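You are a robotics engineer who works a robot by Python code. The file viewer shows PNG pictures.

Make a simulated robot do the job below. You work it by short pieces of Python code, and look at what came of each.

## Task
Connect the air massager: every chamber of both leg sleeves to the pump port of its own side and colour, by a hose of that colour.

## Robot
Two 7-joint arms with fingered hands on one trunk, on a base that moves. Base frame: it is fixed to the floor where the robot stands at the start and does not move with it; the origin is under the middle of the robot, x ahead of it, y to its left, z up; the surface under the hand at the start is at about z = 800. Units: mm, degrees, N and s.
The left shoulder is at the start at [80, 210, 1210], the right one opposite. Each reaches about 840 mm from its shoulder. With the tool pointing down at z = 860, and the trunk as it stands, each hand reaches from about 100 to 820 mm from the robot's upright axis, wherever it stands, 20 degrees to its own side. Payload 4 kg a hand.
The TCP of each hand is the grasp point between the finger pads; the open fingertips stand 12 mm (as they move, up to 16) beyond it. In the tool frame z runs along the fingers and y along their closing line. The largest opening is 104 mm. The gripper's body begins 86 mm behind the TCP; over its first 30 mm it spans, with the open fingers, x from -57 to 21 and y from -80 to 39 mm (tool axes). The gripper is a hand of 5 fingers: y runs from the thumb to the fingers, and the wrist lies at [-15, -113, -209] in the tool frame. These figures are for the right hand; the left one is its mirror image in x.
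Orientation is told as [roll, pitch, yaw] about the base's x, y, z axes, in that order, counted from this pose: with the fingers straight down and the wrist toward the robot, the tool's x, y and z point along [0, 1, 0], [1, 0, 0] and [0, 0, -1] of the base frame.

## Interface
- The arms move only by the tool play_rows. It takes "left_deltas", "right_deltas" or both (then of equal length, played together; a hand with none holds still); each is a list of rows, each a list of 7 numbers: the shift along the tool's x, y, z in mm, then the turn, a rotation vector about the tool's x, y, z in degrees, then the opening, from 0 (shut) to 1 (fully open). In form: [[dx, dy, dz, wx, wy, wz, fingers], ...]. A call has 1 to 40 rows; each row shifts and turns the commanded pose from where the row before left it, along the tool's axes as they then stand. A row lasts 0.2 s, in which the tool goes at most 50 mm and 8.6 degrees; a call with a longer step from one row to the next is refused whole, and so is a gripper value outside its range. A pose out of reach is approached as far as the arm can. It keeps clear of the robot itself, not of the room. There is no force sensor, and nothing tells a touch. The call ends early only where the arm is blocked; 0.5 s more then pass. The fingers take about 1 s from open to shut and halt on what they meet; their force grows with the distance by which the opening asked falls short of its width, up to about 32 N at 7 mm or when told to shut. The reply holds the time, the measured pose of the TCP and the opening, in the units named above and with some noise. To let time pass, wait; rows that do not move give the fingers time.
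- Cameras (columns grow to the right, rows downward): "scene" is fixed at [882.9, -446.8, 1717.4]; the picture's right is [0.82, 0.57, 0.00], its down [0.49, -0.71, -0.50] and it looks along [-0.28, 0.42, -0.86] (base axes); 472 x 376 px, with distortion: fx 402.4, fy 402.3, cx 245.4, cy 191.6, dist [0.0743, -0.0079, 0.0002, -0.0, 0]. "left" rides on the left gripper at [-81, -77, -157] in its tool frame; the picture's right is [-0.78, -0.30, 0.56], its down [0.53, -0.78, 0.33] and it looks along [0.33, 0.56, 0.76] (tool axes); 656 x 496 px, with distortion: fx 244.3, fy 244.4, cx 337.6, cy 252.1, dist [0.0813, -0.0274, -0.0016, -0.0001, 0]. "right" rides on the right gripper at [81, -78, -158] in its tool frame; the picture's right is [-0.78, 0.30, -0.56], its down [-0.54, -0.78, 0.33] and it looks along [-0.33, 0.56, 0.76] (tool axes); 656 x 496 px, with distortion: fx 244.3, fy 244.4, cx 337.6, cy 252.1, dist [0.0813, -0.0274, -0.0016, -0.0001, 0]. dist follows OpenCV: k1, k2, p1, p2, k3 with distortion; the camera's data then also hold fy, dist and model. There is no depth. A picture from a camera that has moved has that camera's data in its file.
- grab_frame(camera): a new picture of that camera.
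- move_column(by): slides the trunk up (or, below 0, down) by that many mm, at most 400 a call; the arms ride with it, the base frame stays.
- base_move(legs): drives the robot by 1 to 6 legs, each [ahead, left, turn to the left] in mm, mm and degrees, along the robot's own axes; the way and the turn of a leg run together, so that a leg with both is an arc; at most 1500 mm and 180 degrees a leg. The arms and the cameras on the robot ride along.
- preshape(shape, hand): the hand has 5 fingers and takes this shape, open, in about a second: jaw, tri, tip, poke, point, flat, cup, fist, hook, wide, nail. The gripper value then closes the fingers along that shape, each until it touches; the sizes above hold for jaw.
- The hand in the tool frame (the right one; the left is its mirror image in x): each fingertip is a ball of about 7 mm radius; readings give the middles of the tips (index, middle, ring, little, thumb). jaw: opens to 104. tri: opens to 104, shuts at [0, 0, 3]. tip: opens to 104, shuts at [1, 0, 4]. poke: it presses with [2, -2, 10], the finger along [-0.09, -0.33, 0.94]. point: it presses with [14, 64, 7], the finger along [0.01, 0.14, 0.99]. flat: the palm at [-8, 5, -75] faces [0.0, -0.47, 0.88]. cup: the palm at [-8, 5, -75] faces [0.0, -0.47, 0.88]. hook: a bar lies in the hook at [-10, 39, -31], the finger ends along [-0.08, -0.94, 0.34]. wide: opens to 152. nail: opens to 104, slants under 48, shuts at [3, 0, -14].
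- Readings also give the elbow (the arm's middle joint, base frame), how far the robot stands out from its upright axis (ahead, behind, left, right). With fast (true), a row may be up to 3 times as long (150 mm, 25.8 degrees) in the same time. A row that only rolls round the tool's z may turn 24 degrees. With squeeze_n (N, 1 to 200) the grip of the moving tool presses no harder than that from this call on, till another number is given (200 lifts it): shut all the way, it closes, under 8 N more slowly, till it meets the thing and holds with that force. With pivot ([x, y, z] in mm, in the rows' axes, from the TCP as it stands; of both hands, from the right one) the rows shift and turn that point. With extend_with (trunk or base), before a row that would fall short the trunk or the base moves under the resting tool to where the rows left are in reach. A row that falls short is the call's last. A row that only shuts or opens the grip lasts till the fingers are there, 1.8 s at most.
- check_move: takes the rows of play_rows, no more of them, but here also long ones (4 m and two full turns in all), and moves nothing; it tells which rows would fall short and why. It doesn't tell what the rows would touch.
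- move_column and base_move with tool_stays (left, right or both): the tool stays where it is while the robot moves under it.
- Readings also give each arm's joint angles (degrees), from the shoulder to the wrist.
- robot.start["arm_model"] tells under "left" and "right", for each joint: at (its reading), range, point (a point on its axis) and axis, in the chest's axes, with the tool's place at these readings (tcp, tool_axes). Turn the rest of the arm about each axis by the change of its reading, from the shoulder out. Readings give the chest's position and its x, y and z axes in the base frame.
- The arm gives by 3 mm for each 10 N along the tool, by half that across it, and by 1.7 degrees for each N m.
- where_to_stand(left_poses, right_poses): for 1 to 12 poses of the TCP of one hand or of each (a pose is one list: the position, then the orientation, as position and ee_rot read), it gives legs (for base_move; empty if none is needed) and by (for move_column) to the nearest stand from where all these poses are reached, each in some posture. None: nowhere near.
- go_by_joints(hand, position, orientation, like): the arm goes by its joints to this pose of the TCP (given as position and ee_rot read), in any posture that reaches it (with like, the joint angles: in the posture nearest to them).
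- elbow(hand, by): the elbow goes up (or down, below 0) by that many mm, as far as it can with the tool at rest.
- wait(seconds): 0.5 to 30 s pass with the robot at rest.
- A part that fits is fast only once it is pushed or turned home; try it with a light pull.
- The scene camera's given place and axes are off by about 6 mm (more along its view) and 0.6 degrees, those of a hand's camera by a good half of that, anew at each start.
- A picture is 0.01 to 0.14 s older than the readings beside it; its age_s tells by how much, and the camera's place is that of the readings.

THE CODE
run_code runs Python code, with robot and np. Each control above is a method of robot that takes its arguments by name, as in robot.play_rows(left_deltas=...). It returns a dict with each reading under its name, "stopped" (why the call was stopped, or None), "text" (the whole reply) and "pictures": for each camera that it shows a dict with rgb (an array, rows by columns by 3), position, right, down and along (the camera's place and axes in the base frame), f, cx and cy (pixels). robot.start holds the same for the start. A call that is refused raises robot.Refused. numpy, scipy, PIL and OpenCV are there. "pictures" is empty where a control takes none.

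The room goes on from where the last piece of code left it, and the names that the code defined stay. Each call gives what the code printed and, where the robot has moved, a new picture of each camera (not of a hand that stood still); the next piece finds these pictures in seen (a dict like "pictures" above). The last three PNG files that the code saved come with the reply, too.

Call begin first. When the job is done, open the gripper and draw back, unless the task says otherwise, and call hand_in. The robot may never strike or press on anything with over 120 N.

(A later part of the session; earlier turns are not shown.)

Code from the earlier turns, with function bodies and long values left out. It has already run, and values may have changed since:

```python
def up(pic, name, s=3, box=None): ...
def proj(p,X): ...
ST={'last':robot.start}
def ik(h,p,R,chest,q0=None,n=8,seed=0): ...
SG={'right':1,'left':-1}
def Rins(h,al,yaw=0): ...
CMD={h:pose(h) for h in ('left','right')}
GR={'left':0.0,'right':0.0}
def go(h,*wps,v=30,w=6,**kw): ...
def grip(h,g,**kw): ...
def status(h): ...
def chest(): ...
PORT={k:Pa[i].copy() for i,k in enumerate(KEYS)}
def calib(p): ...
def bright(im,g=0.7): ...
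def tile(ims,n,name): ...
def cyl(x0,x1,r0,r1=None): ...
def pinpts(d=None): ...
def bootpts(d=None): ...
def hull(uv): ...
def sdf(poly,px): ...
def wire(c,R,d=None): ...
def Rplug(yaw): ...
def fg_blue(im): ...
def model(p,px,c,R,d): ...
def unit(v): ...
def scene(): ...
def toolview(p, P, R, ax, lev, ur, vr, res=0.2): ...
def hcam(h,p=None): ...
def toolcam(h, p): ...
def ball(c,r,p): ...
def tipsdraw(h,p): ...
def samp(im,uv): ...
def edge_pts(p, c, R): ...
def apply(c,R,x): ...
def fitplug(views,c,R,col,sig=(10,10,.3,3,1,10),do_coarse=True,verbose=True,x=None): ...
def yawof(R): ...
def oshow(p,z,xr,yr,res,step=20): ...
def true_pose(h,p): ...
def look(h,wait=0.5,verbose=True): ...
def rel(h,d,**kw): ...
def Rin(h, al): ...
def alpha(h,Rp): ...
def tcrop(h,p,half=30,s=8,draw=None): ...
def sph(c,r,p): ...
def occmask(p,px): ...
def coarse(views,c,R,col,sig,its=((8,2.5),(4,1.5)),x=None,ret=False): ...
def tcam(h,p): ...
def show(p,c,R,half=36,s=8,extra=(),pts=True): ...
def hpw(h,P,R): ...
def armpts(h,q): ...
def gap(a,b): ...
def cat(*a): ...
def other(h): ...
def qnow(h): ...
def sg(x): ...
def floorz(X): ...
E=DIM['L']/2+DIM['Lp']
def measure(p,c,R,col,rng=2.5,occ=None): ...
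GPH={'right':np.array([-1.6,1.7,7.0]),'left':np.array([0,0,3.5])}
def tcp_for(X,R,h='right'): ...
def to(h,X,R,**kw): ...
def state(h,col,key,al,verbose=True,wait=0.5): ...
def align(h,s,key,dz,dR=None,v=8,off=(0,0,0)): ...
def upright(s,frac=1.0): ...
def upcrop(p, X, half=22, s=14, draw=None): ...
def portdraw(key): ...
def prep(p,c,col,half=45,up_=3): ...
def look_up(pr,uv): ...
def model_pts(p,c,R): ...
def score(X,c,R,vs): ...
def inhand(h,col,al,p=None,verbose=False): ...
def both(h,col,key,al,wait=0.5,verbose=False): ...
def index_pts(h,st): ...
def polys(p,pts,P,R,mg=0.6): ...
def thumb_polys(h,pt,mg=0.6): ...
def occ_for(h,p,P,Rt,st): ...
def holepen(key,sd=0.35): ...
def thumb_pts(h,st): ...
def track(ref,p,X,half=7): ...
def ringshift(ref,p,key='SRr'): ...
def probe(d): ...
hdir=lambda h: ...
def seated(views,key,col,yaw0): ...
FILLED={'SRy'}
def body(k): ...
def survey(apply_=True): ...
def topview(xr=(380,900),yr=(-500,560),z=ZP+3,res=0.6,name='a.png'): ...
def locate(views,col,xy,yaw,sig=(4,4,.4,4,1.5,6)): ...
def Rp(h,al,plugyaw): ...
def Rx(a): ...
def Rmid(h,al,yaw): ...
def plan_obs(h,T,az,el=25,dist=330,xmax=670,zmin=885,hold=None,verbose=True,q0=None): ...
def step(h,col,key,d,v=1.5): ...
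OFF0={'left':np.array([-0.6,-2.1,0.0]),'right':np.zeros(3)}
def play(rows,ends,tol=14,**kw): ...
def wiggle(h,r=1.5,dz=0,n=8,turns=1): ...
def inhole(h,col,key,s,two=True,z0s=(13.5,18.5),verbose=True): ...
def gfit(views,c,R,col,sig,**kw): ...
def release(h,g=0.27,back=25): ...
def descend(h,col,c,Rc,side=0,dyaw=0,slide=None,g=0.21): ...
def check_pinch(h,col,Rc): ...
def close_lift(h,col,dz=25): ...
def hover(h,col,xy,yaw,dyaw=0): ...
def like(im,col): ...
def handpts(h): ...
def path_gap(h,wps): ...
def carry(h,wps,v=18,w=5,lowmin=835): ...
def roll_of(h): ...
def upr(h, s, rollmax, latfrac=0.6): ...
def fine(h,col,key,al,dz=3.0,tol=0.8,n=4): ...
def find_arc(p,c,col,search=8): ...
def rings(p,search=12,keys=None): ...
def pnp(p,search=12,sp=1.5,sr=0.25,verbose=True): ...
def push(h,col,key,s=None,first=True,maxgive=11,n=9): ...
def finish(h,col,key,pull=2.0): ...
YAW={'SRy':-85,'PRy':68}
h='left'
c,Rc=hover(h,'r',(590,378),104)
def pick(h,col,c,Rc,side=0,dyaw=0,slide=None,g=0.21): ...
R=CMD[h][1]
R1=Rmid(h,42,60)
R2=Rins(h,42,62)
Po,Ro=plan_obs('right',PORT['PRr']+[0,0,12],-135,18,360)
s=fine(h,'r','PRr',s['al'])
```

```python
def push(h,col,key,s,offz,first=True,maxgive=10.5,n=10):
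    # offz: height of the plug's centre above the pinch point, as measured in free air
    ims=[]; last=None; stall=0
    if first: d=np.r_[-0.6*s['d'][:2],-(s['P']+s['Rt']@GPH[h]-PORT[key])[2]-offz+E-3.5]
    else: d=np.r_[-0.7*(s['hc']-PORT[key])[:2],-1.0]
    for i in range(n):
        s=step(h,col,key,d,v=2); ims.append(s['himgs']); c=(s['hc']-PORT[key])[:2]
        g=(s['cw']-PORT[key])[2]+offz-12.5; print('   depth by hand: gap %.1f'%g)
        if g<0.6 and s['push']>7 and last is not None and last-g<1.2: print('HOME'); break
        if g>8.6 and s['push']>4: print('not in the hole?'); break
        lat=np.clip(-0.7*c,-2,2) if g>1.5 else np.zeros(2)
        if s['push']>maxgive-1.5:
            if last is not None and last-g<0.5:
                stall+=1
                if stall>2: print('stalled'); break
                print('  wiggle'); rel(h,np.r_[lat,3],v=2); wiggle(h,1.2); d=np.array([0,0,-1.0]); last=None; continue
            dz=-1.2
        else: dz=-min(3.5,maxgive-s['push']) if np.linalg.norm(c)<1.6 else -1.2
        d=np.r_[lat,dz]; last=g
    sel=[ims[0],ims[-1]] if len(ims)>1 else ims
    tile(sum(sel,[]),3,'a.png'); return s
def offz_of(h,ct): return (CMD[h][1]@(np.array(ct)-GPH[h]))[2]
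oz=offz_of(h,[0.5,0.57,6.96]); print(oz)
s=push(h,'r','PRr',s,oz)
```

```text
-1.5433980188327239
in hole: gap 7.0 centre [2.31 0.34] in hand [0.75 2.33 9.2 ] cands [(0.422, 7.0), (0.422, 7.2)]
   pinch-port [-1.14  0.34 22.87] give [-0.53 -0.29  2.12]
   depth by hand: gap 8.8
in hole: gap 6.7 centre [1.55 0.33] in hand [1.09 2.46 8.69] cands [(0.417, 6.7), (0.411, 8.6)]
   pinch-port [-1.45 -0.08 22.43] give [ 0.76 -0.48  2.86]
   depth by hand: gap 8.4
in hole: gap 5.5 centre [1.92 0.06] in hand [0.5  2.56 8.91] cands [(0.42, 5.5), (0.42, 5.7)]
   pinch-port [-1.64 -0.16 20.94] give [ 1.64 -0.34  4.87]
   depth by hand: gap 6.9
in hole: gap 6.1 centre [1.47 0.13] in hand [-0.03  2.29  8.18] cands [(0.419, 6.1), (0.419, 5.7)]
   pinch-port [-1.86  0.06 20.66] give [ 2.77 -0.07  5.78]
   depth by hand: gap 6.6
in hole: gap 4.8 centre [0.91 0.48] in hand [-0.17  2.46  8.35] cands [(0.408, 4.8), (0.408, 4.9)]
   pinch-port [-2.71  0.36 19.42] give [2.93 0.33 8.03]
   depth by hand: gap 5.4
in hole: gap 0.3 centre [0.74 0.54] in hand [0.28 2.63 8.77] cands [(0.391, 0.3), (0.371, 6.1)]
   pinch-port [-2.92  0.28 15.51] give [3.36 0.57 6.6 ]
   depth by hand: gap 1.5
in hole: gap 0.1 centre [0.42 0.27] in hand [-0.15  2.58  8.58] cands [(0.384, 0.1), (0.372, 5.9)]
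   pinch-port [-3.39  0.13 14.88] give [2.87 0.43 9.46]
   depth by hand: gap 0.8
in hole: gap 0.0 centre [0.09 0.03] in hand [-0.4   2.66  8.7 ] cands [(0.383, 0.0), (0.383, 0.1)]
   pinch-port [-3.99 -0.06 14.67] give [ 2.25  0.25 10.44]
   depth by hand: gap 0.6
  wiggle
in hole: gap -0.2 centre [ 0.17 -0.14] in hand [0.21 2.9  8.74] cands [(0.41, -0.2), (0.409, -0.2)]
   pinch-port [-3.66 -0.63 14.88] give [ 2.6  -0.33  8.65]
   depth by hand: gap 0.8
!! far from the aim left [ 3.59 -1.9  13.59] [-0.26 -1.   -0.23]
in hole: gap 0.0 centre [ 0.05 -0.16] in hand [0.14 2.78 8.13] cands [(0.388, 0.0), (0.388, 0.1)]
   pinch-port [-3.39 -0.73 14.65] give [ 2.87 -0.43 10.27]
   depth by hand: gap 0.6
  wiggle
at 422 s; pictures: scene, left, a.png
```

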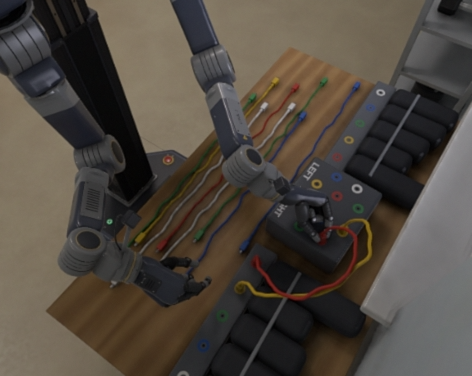

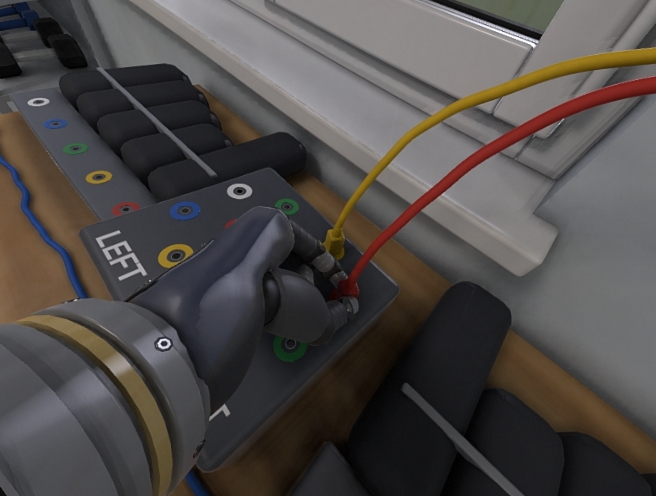

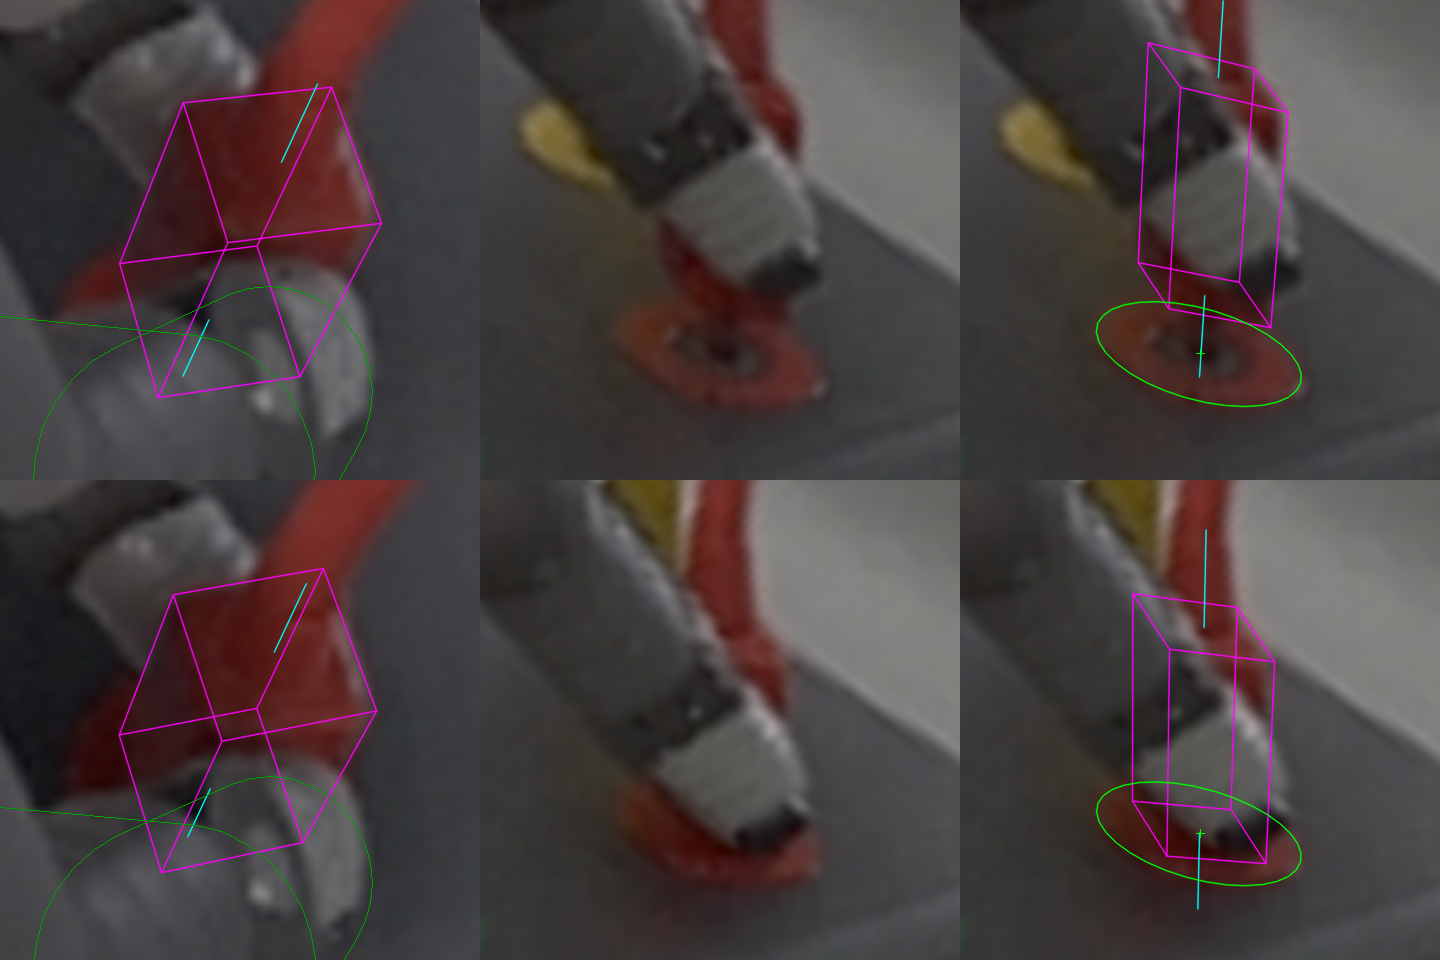

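```python
def push(h,col,key,s,offz,first=True,maxgive=10.5,n=10):
    ims=[]; last=None; stall=0; s['home']=False
    if first: d=np.r_[-0.6*s['d'][:2],-(s['P']+s['Rt']@GPH[h]-PORT[key])[2]-offz+E-3.5]
    else: d=np.r_[-0.7*(s['hc']-PORT[key])[:2],-1.0]
    for i in range(n):
        s=step(h,col,key,d,v=2); ims.append(s['himgs']); c=(s['hc']-PORT[key])[:2]; s['home']=False
        g=(s['cw']-PORT[key])[2]+offz-12.5; print('   depth by hand: gap %.1f'%g)
        if (g<0.6 or (g<1.6 and s['gap']<0.9)) and s['push']>7.5 and last is not None and last-g<1.1: print('HOME'); s['home']=True; break
        if g>8.8 and s['push']>4.5: print('not in the hole?'); break
        lat=np.clip(-0.7*c,-2,2) if g>1.5 else np.zeros(2)
        if s['push']>maxgive-1.5:
            if last is not None and last-g<0.5:
                stall+=1
                if stall>1: print('stalled'); break
                print('  wiggle'); rel(h,np.r_[lat,3],v=2); wiggle(h,1.2); d=np.array([0,0,-1.0]); last=None; continue
            dz=-1.2
        else: dz=-min(3.5,maxgive-s['push']) if np.linalg.norm(c)<1.6 else -1.5
        d=np.r_[lat,dz]; last=g
    sel=[ims[0],ims[-1]] if len(ims)>1 else ims
    tile(sum(sel,[]),3,'a.png'); return s
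finish(h,'r','PRr')
```

```text
pull test: pinch 14.7 -> 16.0, give 7.3 -> -1.8
pnp left PLg PRb SLy SLg SLb SLw PLw~ PRy~ PRr~ PRg~ SLr~ SRr~ shift [-0.05 -0.48 -1.45] rot [-0.08 -0.08  0.05] rms 0.08
left true tcp [747.94  -4.52 957.98] [-44.4    1.6   61.77] off [-0.71 -1.12  1.63]
pnp right PLw PLg PLr PLb PLy PRb PRg PRw PRr~ SRr~ SRy~ shift [-0.52 -1.61 -1.01] rot [-0.09 -0.02  0.1 ] rms 0.08
right true tcp [ 644.25 -256.23  897.51] [ 45.6   -3.68 -16.79] off [-0.7  -2.66  0.47]
PRr gap -0.4 centre [-0.44 -0.43] axis [ 0.04  0.03 -1.  ] score 0.48
at 430 s; pictures: scene, left, b.png
```

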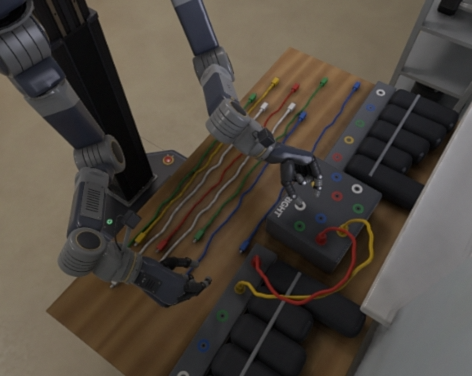

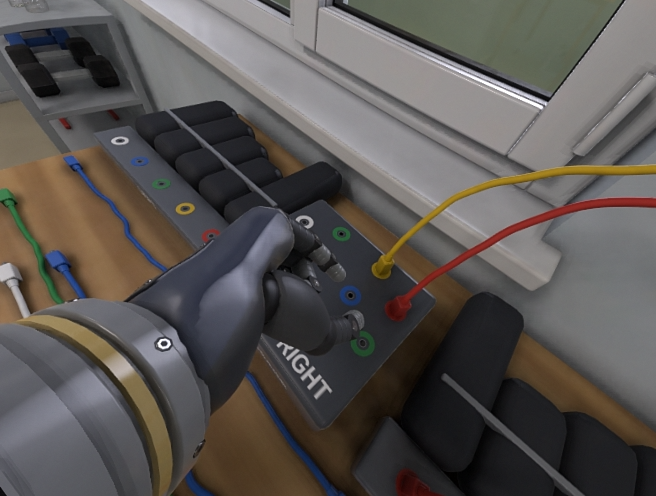

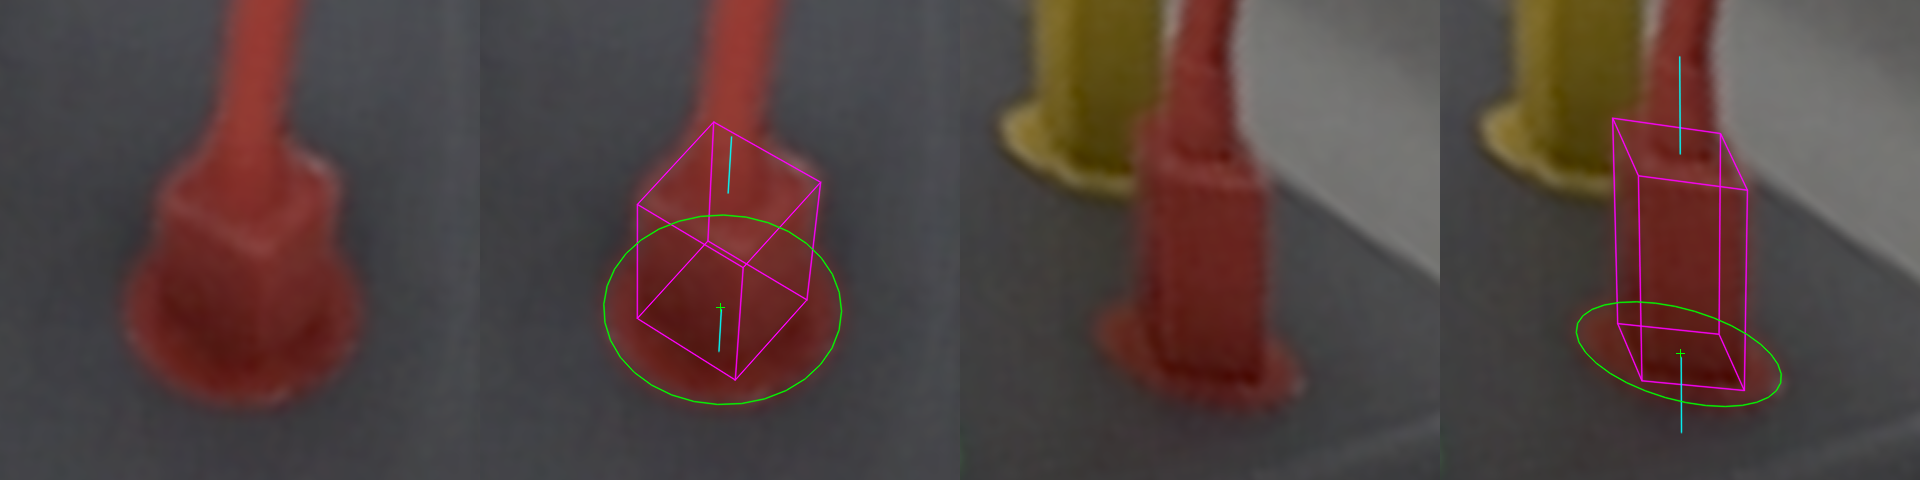

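```python
def retire(h):
    s_=-SG[h]
    go(h,([670,42+s_*20,1020],Rins(h,40,s_*40)),([590,42+s_*170,1020],Rins(h,38,s_*5)),v=30,w=7); status(h)
retire('left')
h='right'; go(h,([610,-290,950],Rins(h,25,-10)),v=30)
c,Rc=hover(h,'b',(596,-320),-89)
p=look(h,wait=0); ims=[]
for k in ('SRr','SRy'):
    c_,R_=seated([p],k,k[2],[YAW[k]]); X=PORT[k]+[0,0,14]; ims+=[upcrop(p,X,30,8),upcrop(p,X,30,8,wire(c_,R_)+portdraw(k))]
tile(ims,4,'b.png')
```

```text
left [ 592.6  209.4 1020.7] [-38.    0.    4.8] w 29.4 q [ 19.9  26.8  -2.7 113.7  39.4 -99.7  22.5] el [299.  294.5 934. ] err [ 2.6 -2.6  0.7] [ 0.   0.  -0.2]
pnp right SRg SRb SRy~ shift [-0.78  3.03 -2.51] rot [ 0.2  -0.23 -0.12] rms 0.02
right true tcp [ 593.24 -327.33  879.65] [-49.75   0.31   1.25] off [-1.04  3.97 -2.19]
right [ 593.9 -330.6  881.6] [-50.1   0.1   1. ] w 20.9 q [  3.1   6.7  -0.4 103.2 -39.1 -64.7 -19.4] el [ 201.1 -168.9  910. ] err [-0.38  0.71 -0.24] [-0.1  0.1  0. ]
plug [ 595.98 -320.3   801.95] yaw -87.8 roll 1.0 pitch 0.2 (0.72, 0.0)
pnp right SRg SRb SRy~ shift [-0.75  3.16 -2.51] rot [ 0.17 -0.23 -0.11] rms 0.03
right true tcp [ 593.19 -327.24  879.66] [-49.76   0.31   1.23] off [-1.09  4.07 -2.18]
SRr gap -0.3 centre [0.05 0.02] axis [-0.01 -0.   -1.  ] score -0.13
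SRy gap 1.6 centre [-0.8  -0.24] axis [ 0.06  0.01 -1.  ] score 0.61
at 439 s; pictures: scene, right, left, a.png, b.png
```

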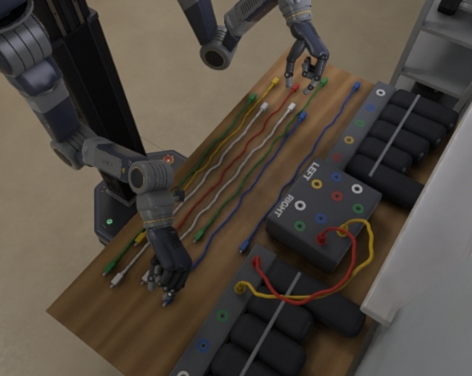

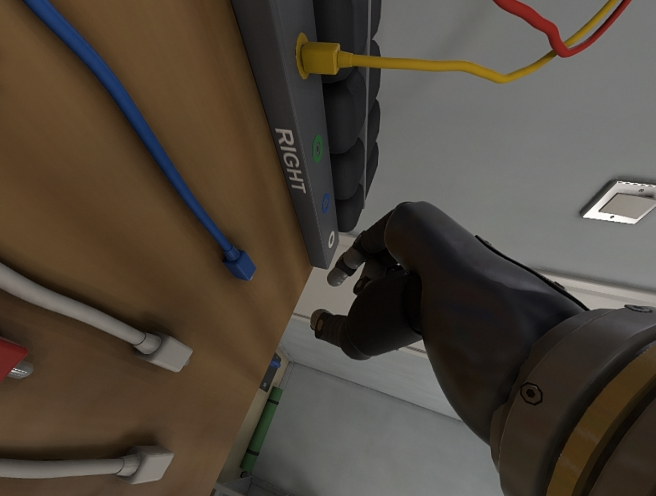

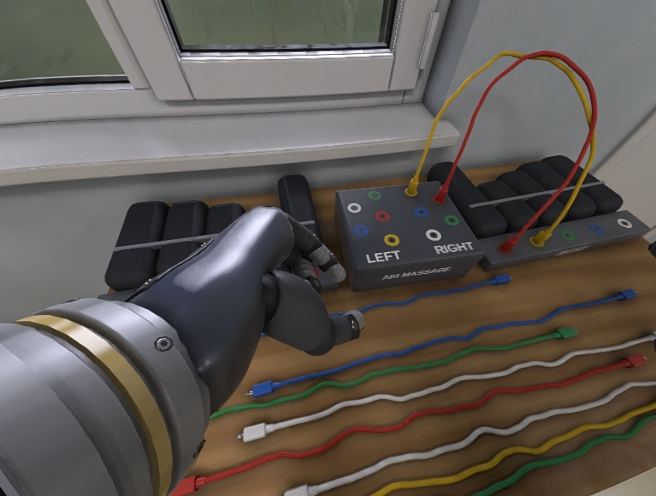

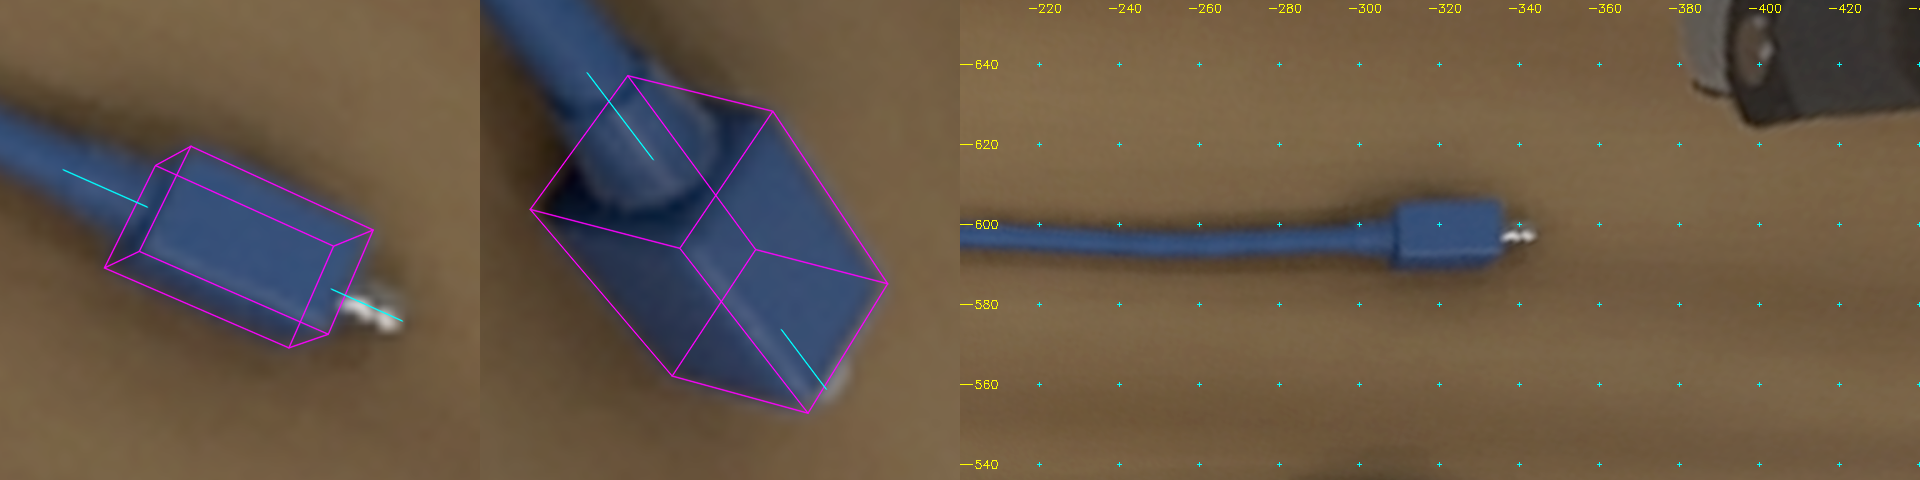

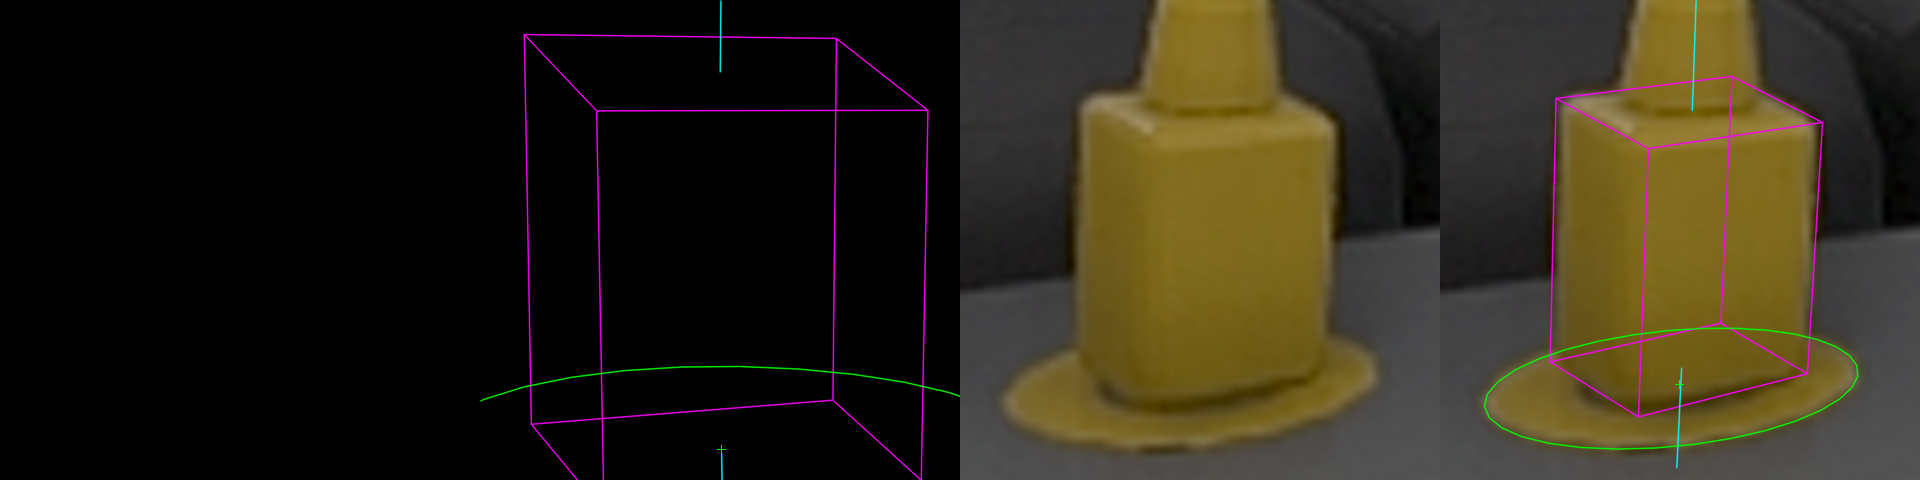

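```python
BLUE=(c,Rc)
def inspect(p,keys,name='b.png',s=8,half=30):
    ims=[]
    for k in keys:
        u=proj(p,PORT[k]+[0,0,12]); v=p['position']-PORT[k]
        if not(15<u[0]<641 and 15<u[1]<481): print(k,'out of view'); continue
        c_,R_=seated([p],k,k[2],[YAW[k]]); print('    dist %.0f el %.0f'%(np.linalg.norm(v),np.degrees(np.arcsin(v[2]/np.linalg.norm(v)))))
        X=PORT[k]+[0,0,12]; ims+=[upcrop(p,X,half,s),upcrop(p,X,half,s,wire(c_,R_)+portdraw(k))]
    if ims and name: tile(ims,4,name)
    return ims
to(h,[620,-225,870],Rp(h,40,-80),v=20); p=look(h); ims=inspect(p,['SRr','SRy'],None)
to(h,[645,-150,900],Rp(h,40,-62),v=20); p=look(h); ims+=inspect(p,['PRr','PRy'],None,12,20)
tile(ims,4,'b.png')
```

```text
pnp right SRr~ SRy~ shift [-0.34  1.62 -2.7 ] rot [ 0.19 -0.18 -0.13] rms 0.08
right true tcp [ 617.6  -218.54  871.41] [-50.03   0.29   9.94] off [-0.7   4.53 -4.04]
SRr gap 1.0 centre [-0.47 -0.18] axis [ 0.03  0.01 -1.  ] score 0.59
    dist 236 el 22
SRy gap 2.5 centre [ 0.06 -0.2 ] axis [-0.    0.02 -1.  ] score 0.7
    dist 270 el 19
pnp right SRr~ SRy~ SRg~ shift [-0.77  0.94 -1.94] rot [ 0.11 -0.18 -0.11] rms 0.09
right true tcp [ 640.97 -146.62  905.37] [-50.03   0.37  27.8 ] off [-0.23  3.06 -1.95]
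PRr gap 0.2 centre [-0.04 -0.25] axis [ 0.01  0.02 -1.  ] score 0.75
    dist 328 el 12
PRy gap -0.2 centre [ 0.13 -0.17] axis [-0.01  0.02 -1.  ] score 0.77
    dist 360 el 11
at 443 s; pictures: scene, right, b.png
```

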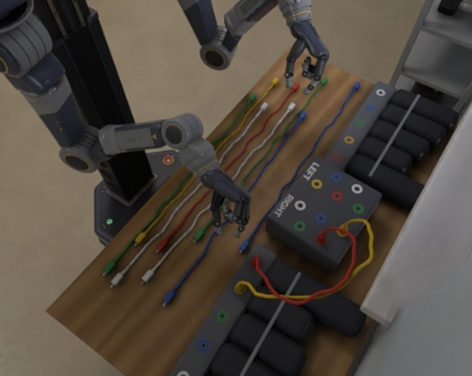

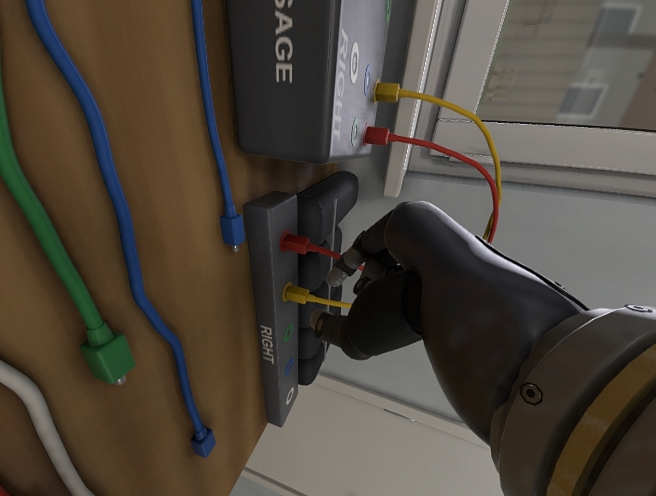

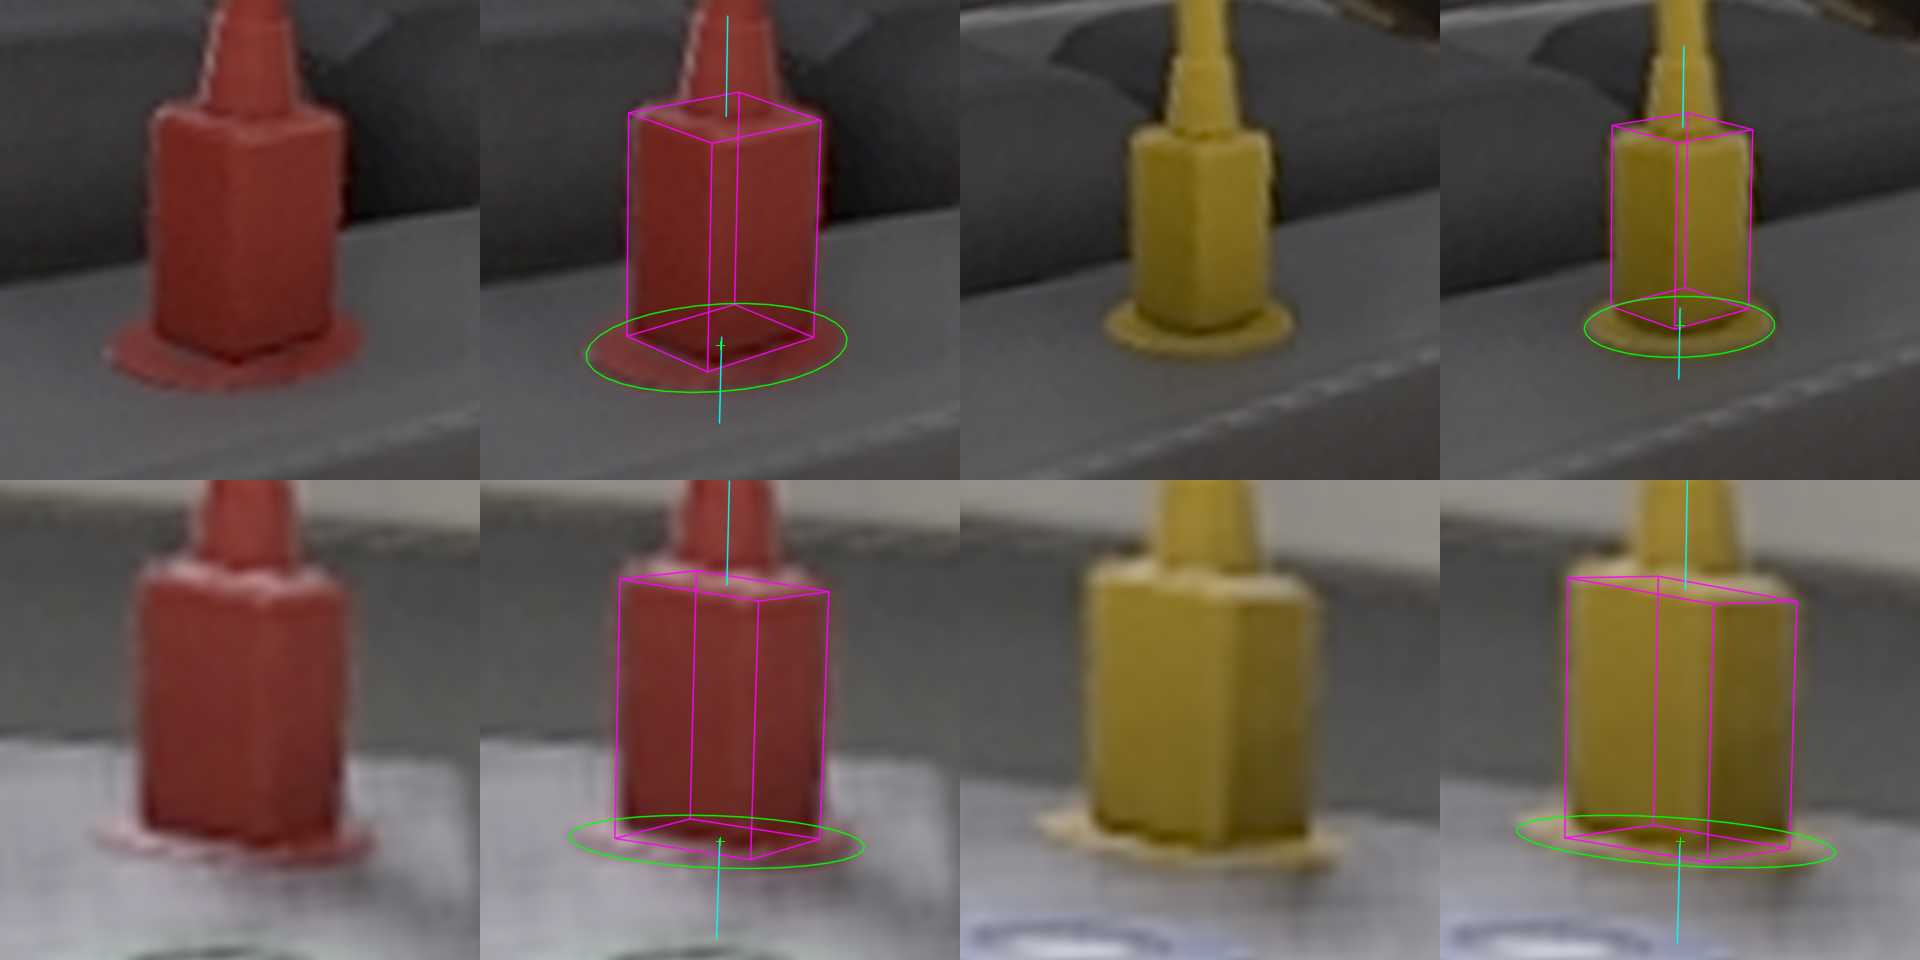

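```python
def plugyaw(R,near):
    y=np.degrees(np.arctan2(R[1,1],R[0,1])); return near+((y-near+45)%90-45)
def repress(h,key,col,yaw,roll=48,give=11):
    R=Rins(h,roll,yaw); hh=unit(R[:,2]*[1,1,0]); X=PORT[key]+[0,0,16.0]; GR[h]=0.27
    to(h,X-70*hh+[0,0,45],R,v=25); p=look(h)
    c_,R_=seated([p],key,col,[YAW[key]]); y2=plugyaw(R_,yaw); print('plug yaw',y2)
    R=Rins(h,roll,np.clip(y2,yaw-12,yaw+12)); hh=unit(R[:,2]*[1,1,0])
    to(h,X-28*hh+[0,0,8],R,v=15); look(h,verbose=False); to(h,X,R,v=6); p=look(h,verbose=False)
    P,Rt=true_pose(h,p); e=P+Rt@GPH[h]-X; print('pinch off',e)
    if np.abs(e).max()>1: to(h,X,R,v=2); p=look(h,verbose=False); P,Rt=true_pose(h,p); print('pinch off',P+Rt@GPH[h]-X)
    OFF0[h]=P-CMD[h][0]; a=tcrop(h,p,30,8)
    grip(h,0,squeeze_n=8); grip(h,0,squeeze_n=200)
    for dz in (0,-4,-4,-3,-2,-2):
        if dz: rel(h,[0,0,dz],v=2)
        p=look(h,verbose=False); P,Rt=true_pose(h,p); gv=P-CMD[h][0]-OFF0[h]; print('pinch-port',P+Rt@GPH[h]-PORT[key],'give',gv)
        if gv[2]>give-1: break
    rel(h,[0,0,gv[2]-1],v=3); release(h); return a
a=repress(h,'SRy','y',-80)
to(h,[596,-300,875],Rp(h,40,-89),v=25); p=look(h); ims=inspect(p,['SRy'],None); tile([a]+ims,3,'b.png')
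```

```text
pnp right SRg SRb SRw SRr~ SRy~ shift [ 0.76  0.51 -0.48] rot [ 0.01 -0.03  0.04] rms 0.03
right true tcp [ 647.09 -234.28  893.3 ] [ 47.8   -0.26 -80.28] off [-0.39  0.23 -0.8 ]
SRy gap 2.2 centre [-0.44 -0.16] axis [ 0.03  0.01 -1.  ] score 0.54
plug yaw -83.87611844813428
pinch off [ 1.31 -1.18 -0.69]
pinch off [-0.11  0.27 -0.84]
pinch-port [ 0.21  0.48 14.75] give [ 0.32  0.22 -0.41]
pinch-port [ 0.49  0.51 14.16] give [0.58 0.25 2.98]
pinch-port [ 0.14  0.25 13.71] give [ 0.21 -0.02  6.52]
pinch-port [ 0.28  0.7  13.13] give [0.32 0.46 8.91]
pinch-port [ 0.32  0.81 12.59] give [ 0.34  0.58 10.36]
pnp right SRy~ SRg~ shift [-0.21  0.94 -1.66] rot [ 0.11 -0.07 -0.15] rms 0.1
right true tcp [ 594.8  -289.7   866.12] [-49.91   0.55   0.87] off [-0.29  4.15 -3.81]
SRy gap 0.7 centre [-0.46  0.79] axis [ 0.04 -0.04 -1.  ] score 0.64
    dist 239 el 20
at 472 s; pictures: scene, right, b.png
```

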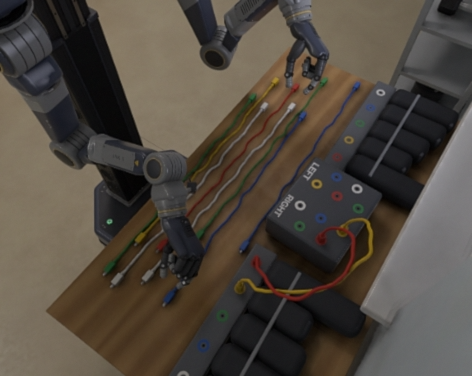

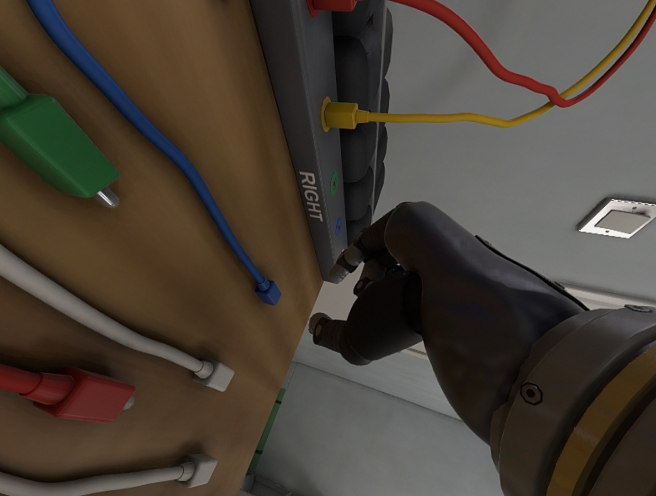

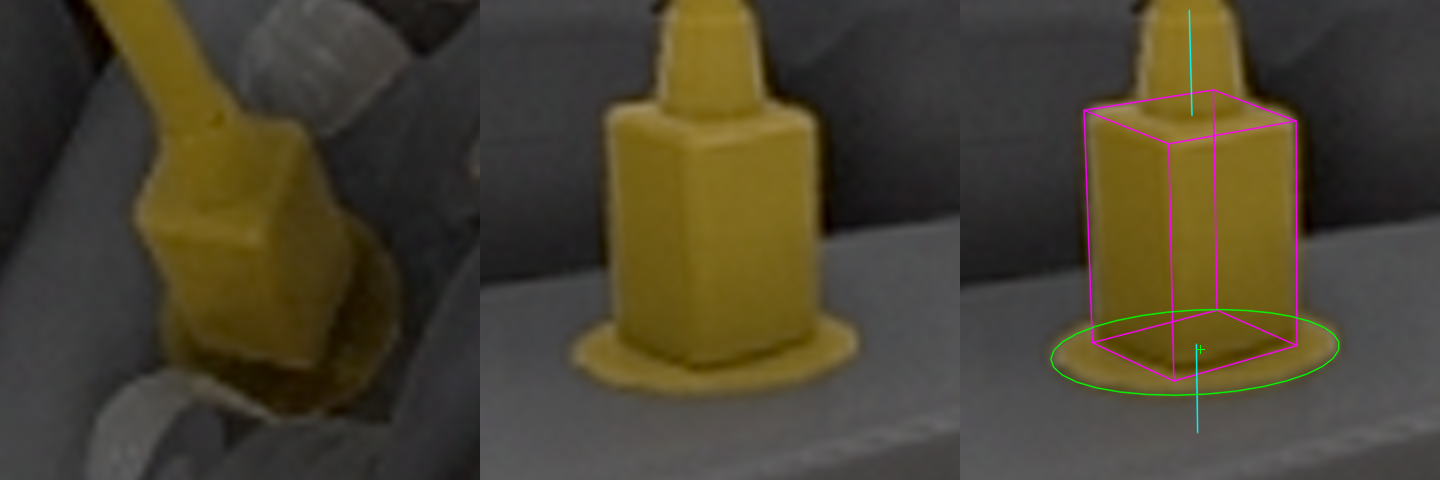

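```python
def finish(h,col,key,pull=1.0,give=9):
    def gv():
        p=look(h,verbose=False); P,Rt=true_pose(h,p); return P[2]-CMD[h][0][2]-OFF0[h][2],(P+Rt@GPH[h]-PORT[key])[2],Rt
    g0,z0,Rt=gv(); rel(h,[0,0,g0+1.0+pull],v=3); g1,z1,_=gv()
    rel(h,[0,0,-(give+1.0+pull)],v=2.5); g2,z2,_=gv()
    print('press %.1f/%.1f  pull %.1f/%.1f  press %.1f/%.1f (pinch height/give)'%(z0,g0,z1,g1,z2,g2))
    rel(h,[0,0,g2-1.0],v=3); yaw=np.degrees(np.arctan2(Rt[1,1],Rt[0,1])); release(h); FILLED.add(key); YAW[key]=yaw
    p=look(h); po=look(other(h),wait=0); c,R=seated([p,po],key,col,[yaw]); X=PORT[key]+[0,0,14]
    tile([upcrop(q,X,24,10,d) for q in (p,po) for d in (None,wire(c,R)+portdraw(key))],4,'b.png')
go(h,([600,-230,900],Rins(h,20,-40)),v=25,w=7)
a=repress(h,'SRr','r',-80)
go(h,([600,-230,900],Rins(h,20,-40)),v=25,w=7)
to(h,[600,-235,875],Rp(h,40,-89),v=25); p=look(h); ims=inspect(p,['SRr','SRy'],None); tile(ims,4,'b.png'); status(h)
```

```text
pnp right PRb PRg SRg SRb SRw PRy~ PRr~ SRr~ SRy~ shift [ 0.09  1.65 -0.45] rot [ 0.05  0.12 -0.  ] rms 0.08
right true tcp [ 645.22 -165.62  896.05] [ 47.61  -0.27 -80.03] off [ 0.09 -0.06 -0.01]
SRr gap 1.3 centre [-0.53 -0.53] axis [ 0.04  0.02 -1.  ] score 0.43
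plug yaw -76.03433822174172
pinch off [-0.55 -0.57 -0.65]
pinch-port [-0.68 -0.17 14.8 ] give [-0.12  0.4  -0.54]
pinch-port [-0.66  0.05 14.25] give [-0.13  0.62  2.88]
pinch-port [-0.4   0.17 13.66] give [0.1  0.74 6.27]
pinch-port [-0.7   0.26 13.18] give [-0.22  0.83  8.78]
pinch-port [-0.62  0.23 12.85] give [-0.16  0.8  10.43]
pnp right SRr~ SRy~ shift [-0.45  1.76 -2.32] rot [ 0.15 -0.17 -0.12] rms 0.07
right true tcp [ 599.4  -225.3   865.43] [-49.83   0.12   1.15] off [-1.12  3.85 -4.14]
SRr gap 0.9 centre [-0.08  0.03] axis [-0.01 -0.   -1.  ] score 0.59
    dist 231 el 21
SRy gap 0.4 centre [-0.12  0.34] axis [ 0.01 -0.02 -1.  ] score 0.73
    dist 268 el 18
right [ 599.7 -228.6  868.8] [-49.8   0.    0.9] w 30.3 q [ -8.    8.9  -9.6  97.9 -49.9 -76.4  -2.3] el [ 214.3 -168.5  908. ] err [-0.82  0.55 -0.77] [ 0.2  0.  -0.1]
at 500 s; pictures: scene, right, b.png
```

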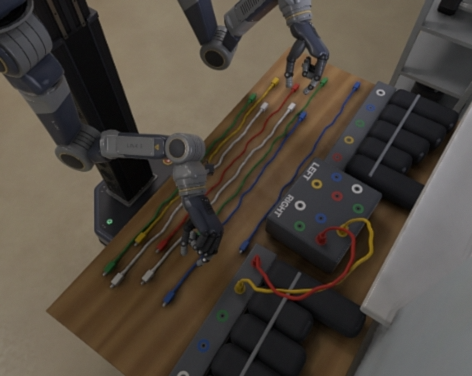

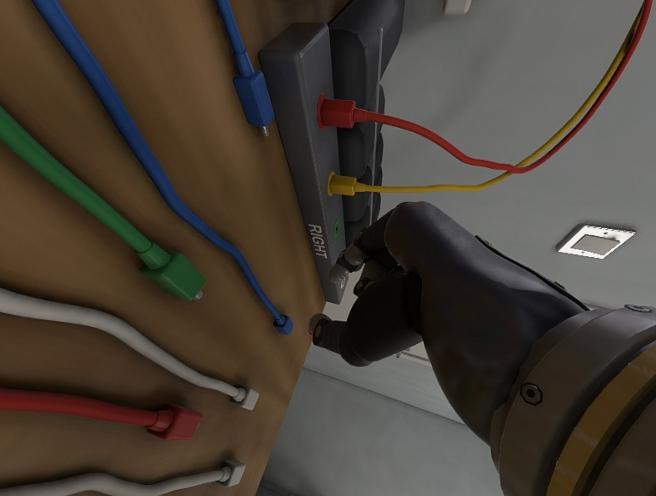

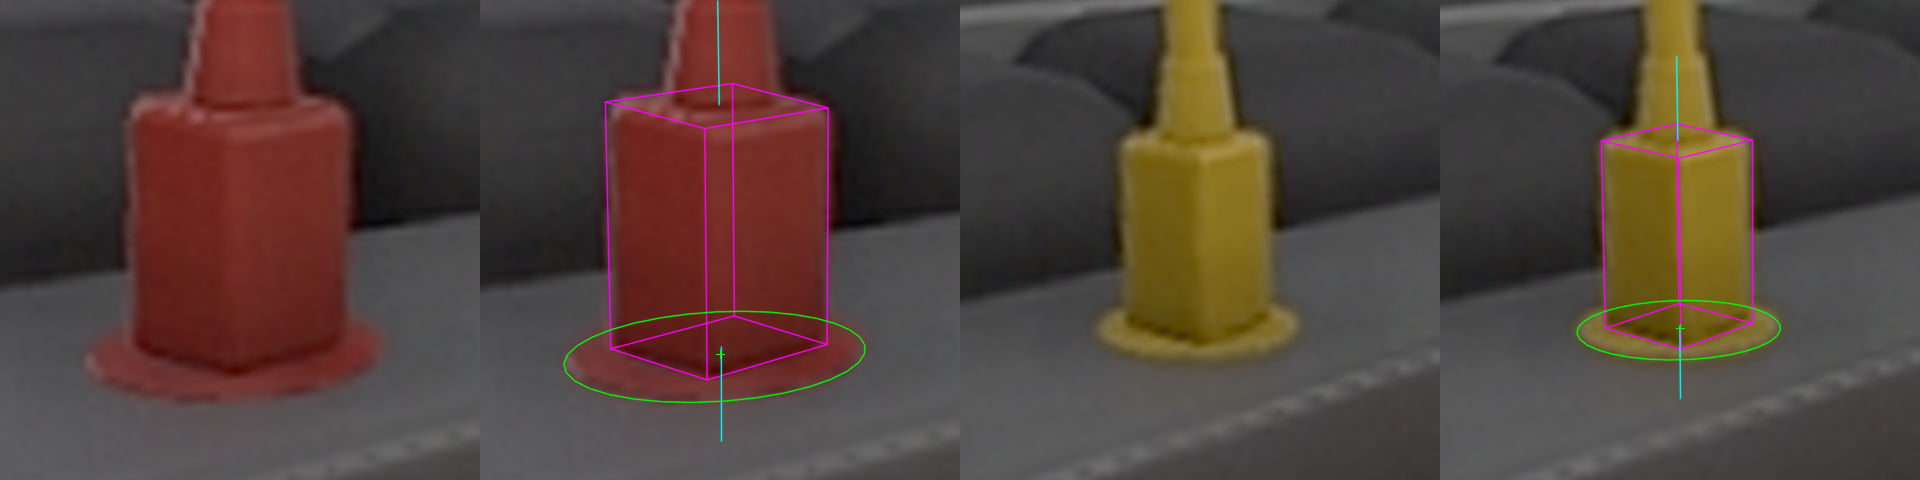

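```python
c,Rc=BLUE; to(h,[596,-320,875],Rp(h,40,-88),v=25); look(h,verbose=False)
al=pick(h,'b',c,Rc); al=float(np.clip(al,40,46)); yaw=-75
carry(h,[([600,-322,880],CMD[h][1]),([650,-335,990],Rmid(h,al,yaw)),([712,-358,915],Rins(h,al+5,yaw))],lowmin=820)
s=state(h,'b','SRb',al+5); tile([s['img']],1,'b.png')
```

```text
plug from pinch (along, across, up) [ 2.07  1.22 -3.61] (0.63, 0.0) err [-2.09  0.31  0.75] [ 0.1   0.1  -0.34]
plug from pinch (along, across, up) [ 0.75  0.73 -1.03] (0.61, 0.0) err [-1.82  0.11 -0.04] [ 0.1   0.1  -0.34]
held [ 0.51  0.07 -0.09] [40.17  0.13] (0.58, 0.0) [1.5, 12.3, 2.8] [-0.4, -10.8, 3.6]
path gap, low 320 856
right [ 706.5 -357.5  920.6] [ 44.9   0.  -74.8] w 11.3 q [  9.4  21.3  13.4  92.4 -12.6 -57.8  67.2] el [ 275.9 -176.4  923.5] err [-1.35 -0.15 -0.47] [-0.07  0.26  0.2 ]
pnp right SRg shift [0.25 0.05 0.09] rot [ 0.01 -0.03  0.02] rms 0.0
right true tcp [ 705.11 -357.08  920.76] [ 45.04  -0.18 -74.66] off [-2.74  0.27 -0.31]
in hand [-1.46  1.63  7.5 ] [49.07  5.37] n [] | tip-port [-16.88   0.47  66.91] axis [-0.04 -0.11 -0.99] | err [-1.45 -0.05 -0.87] [-0.19  0.33  0.3 ]
at 521 s; pictures: scene, right, a.png, b.png
```

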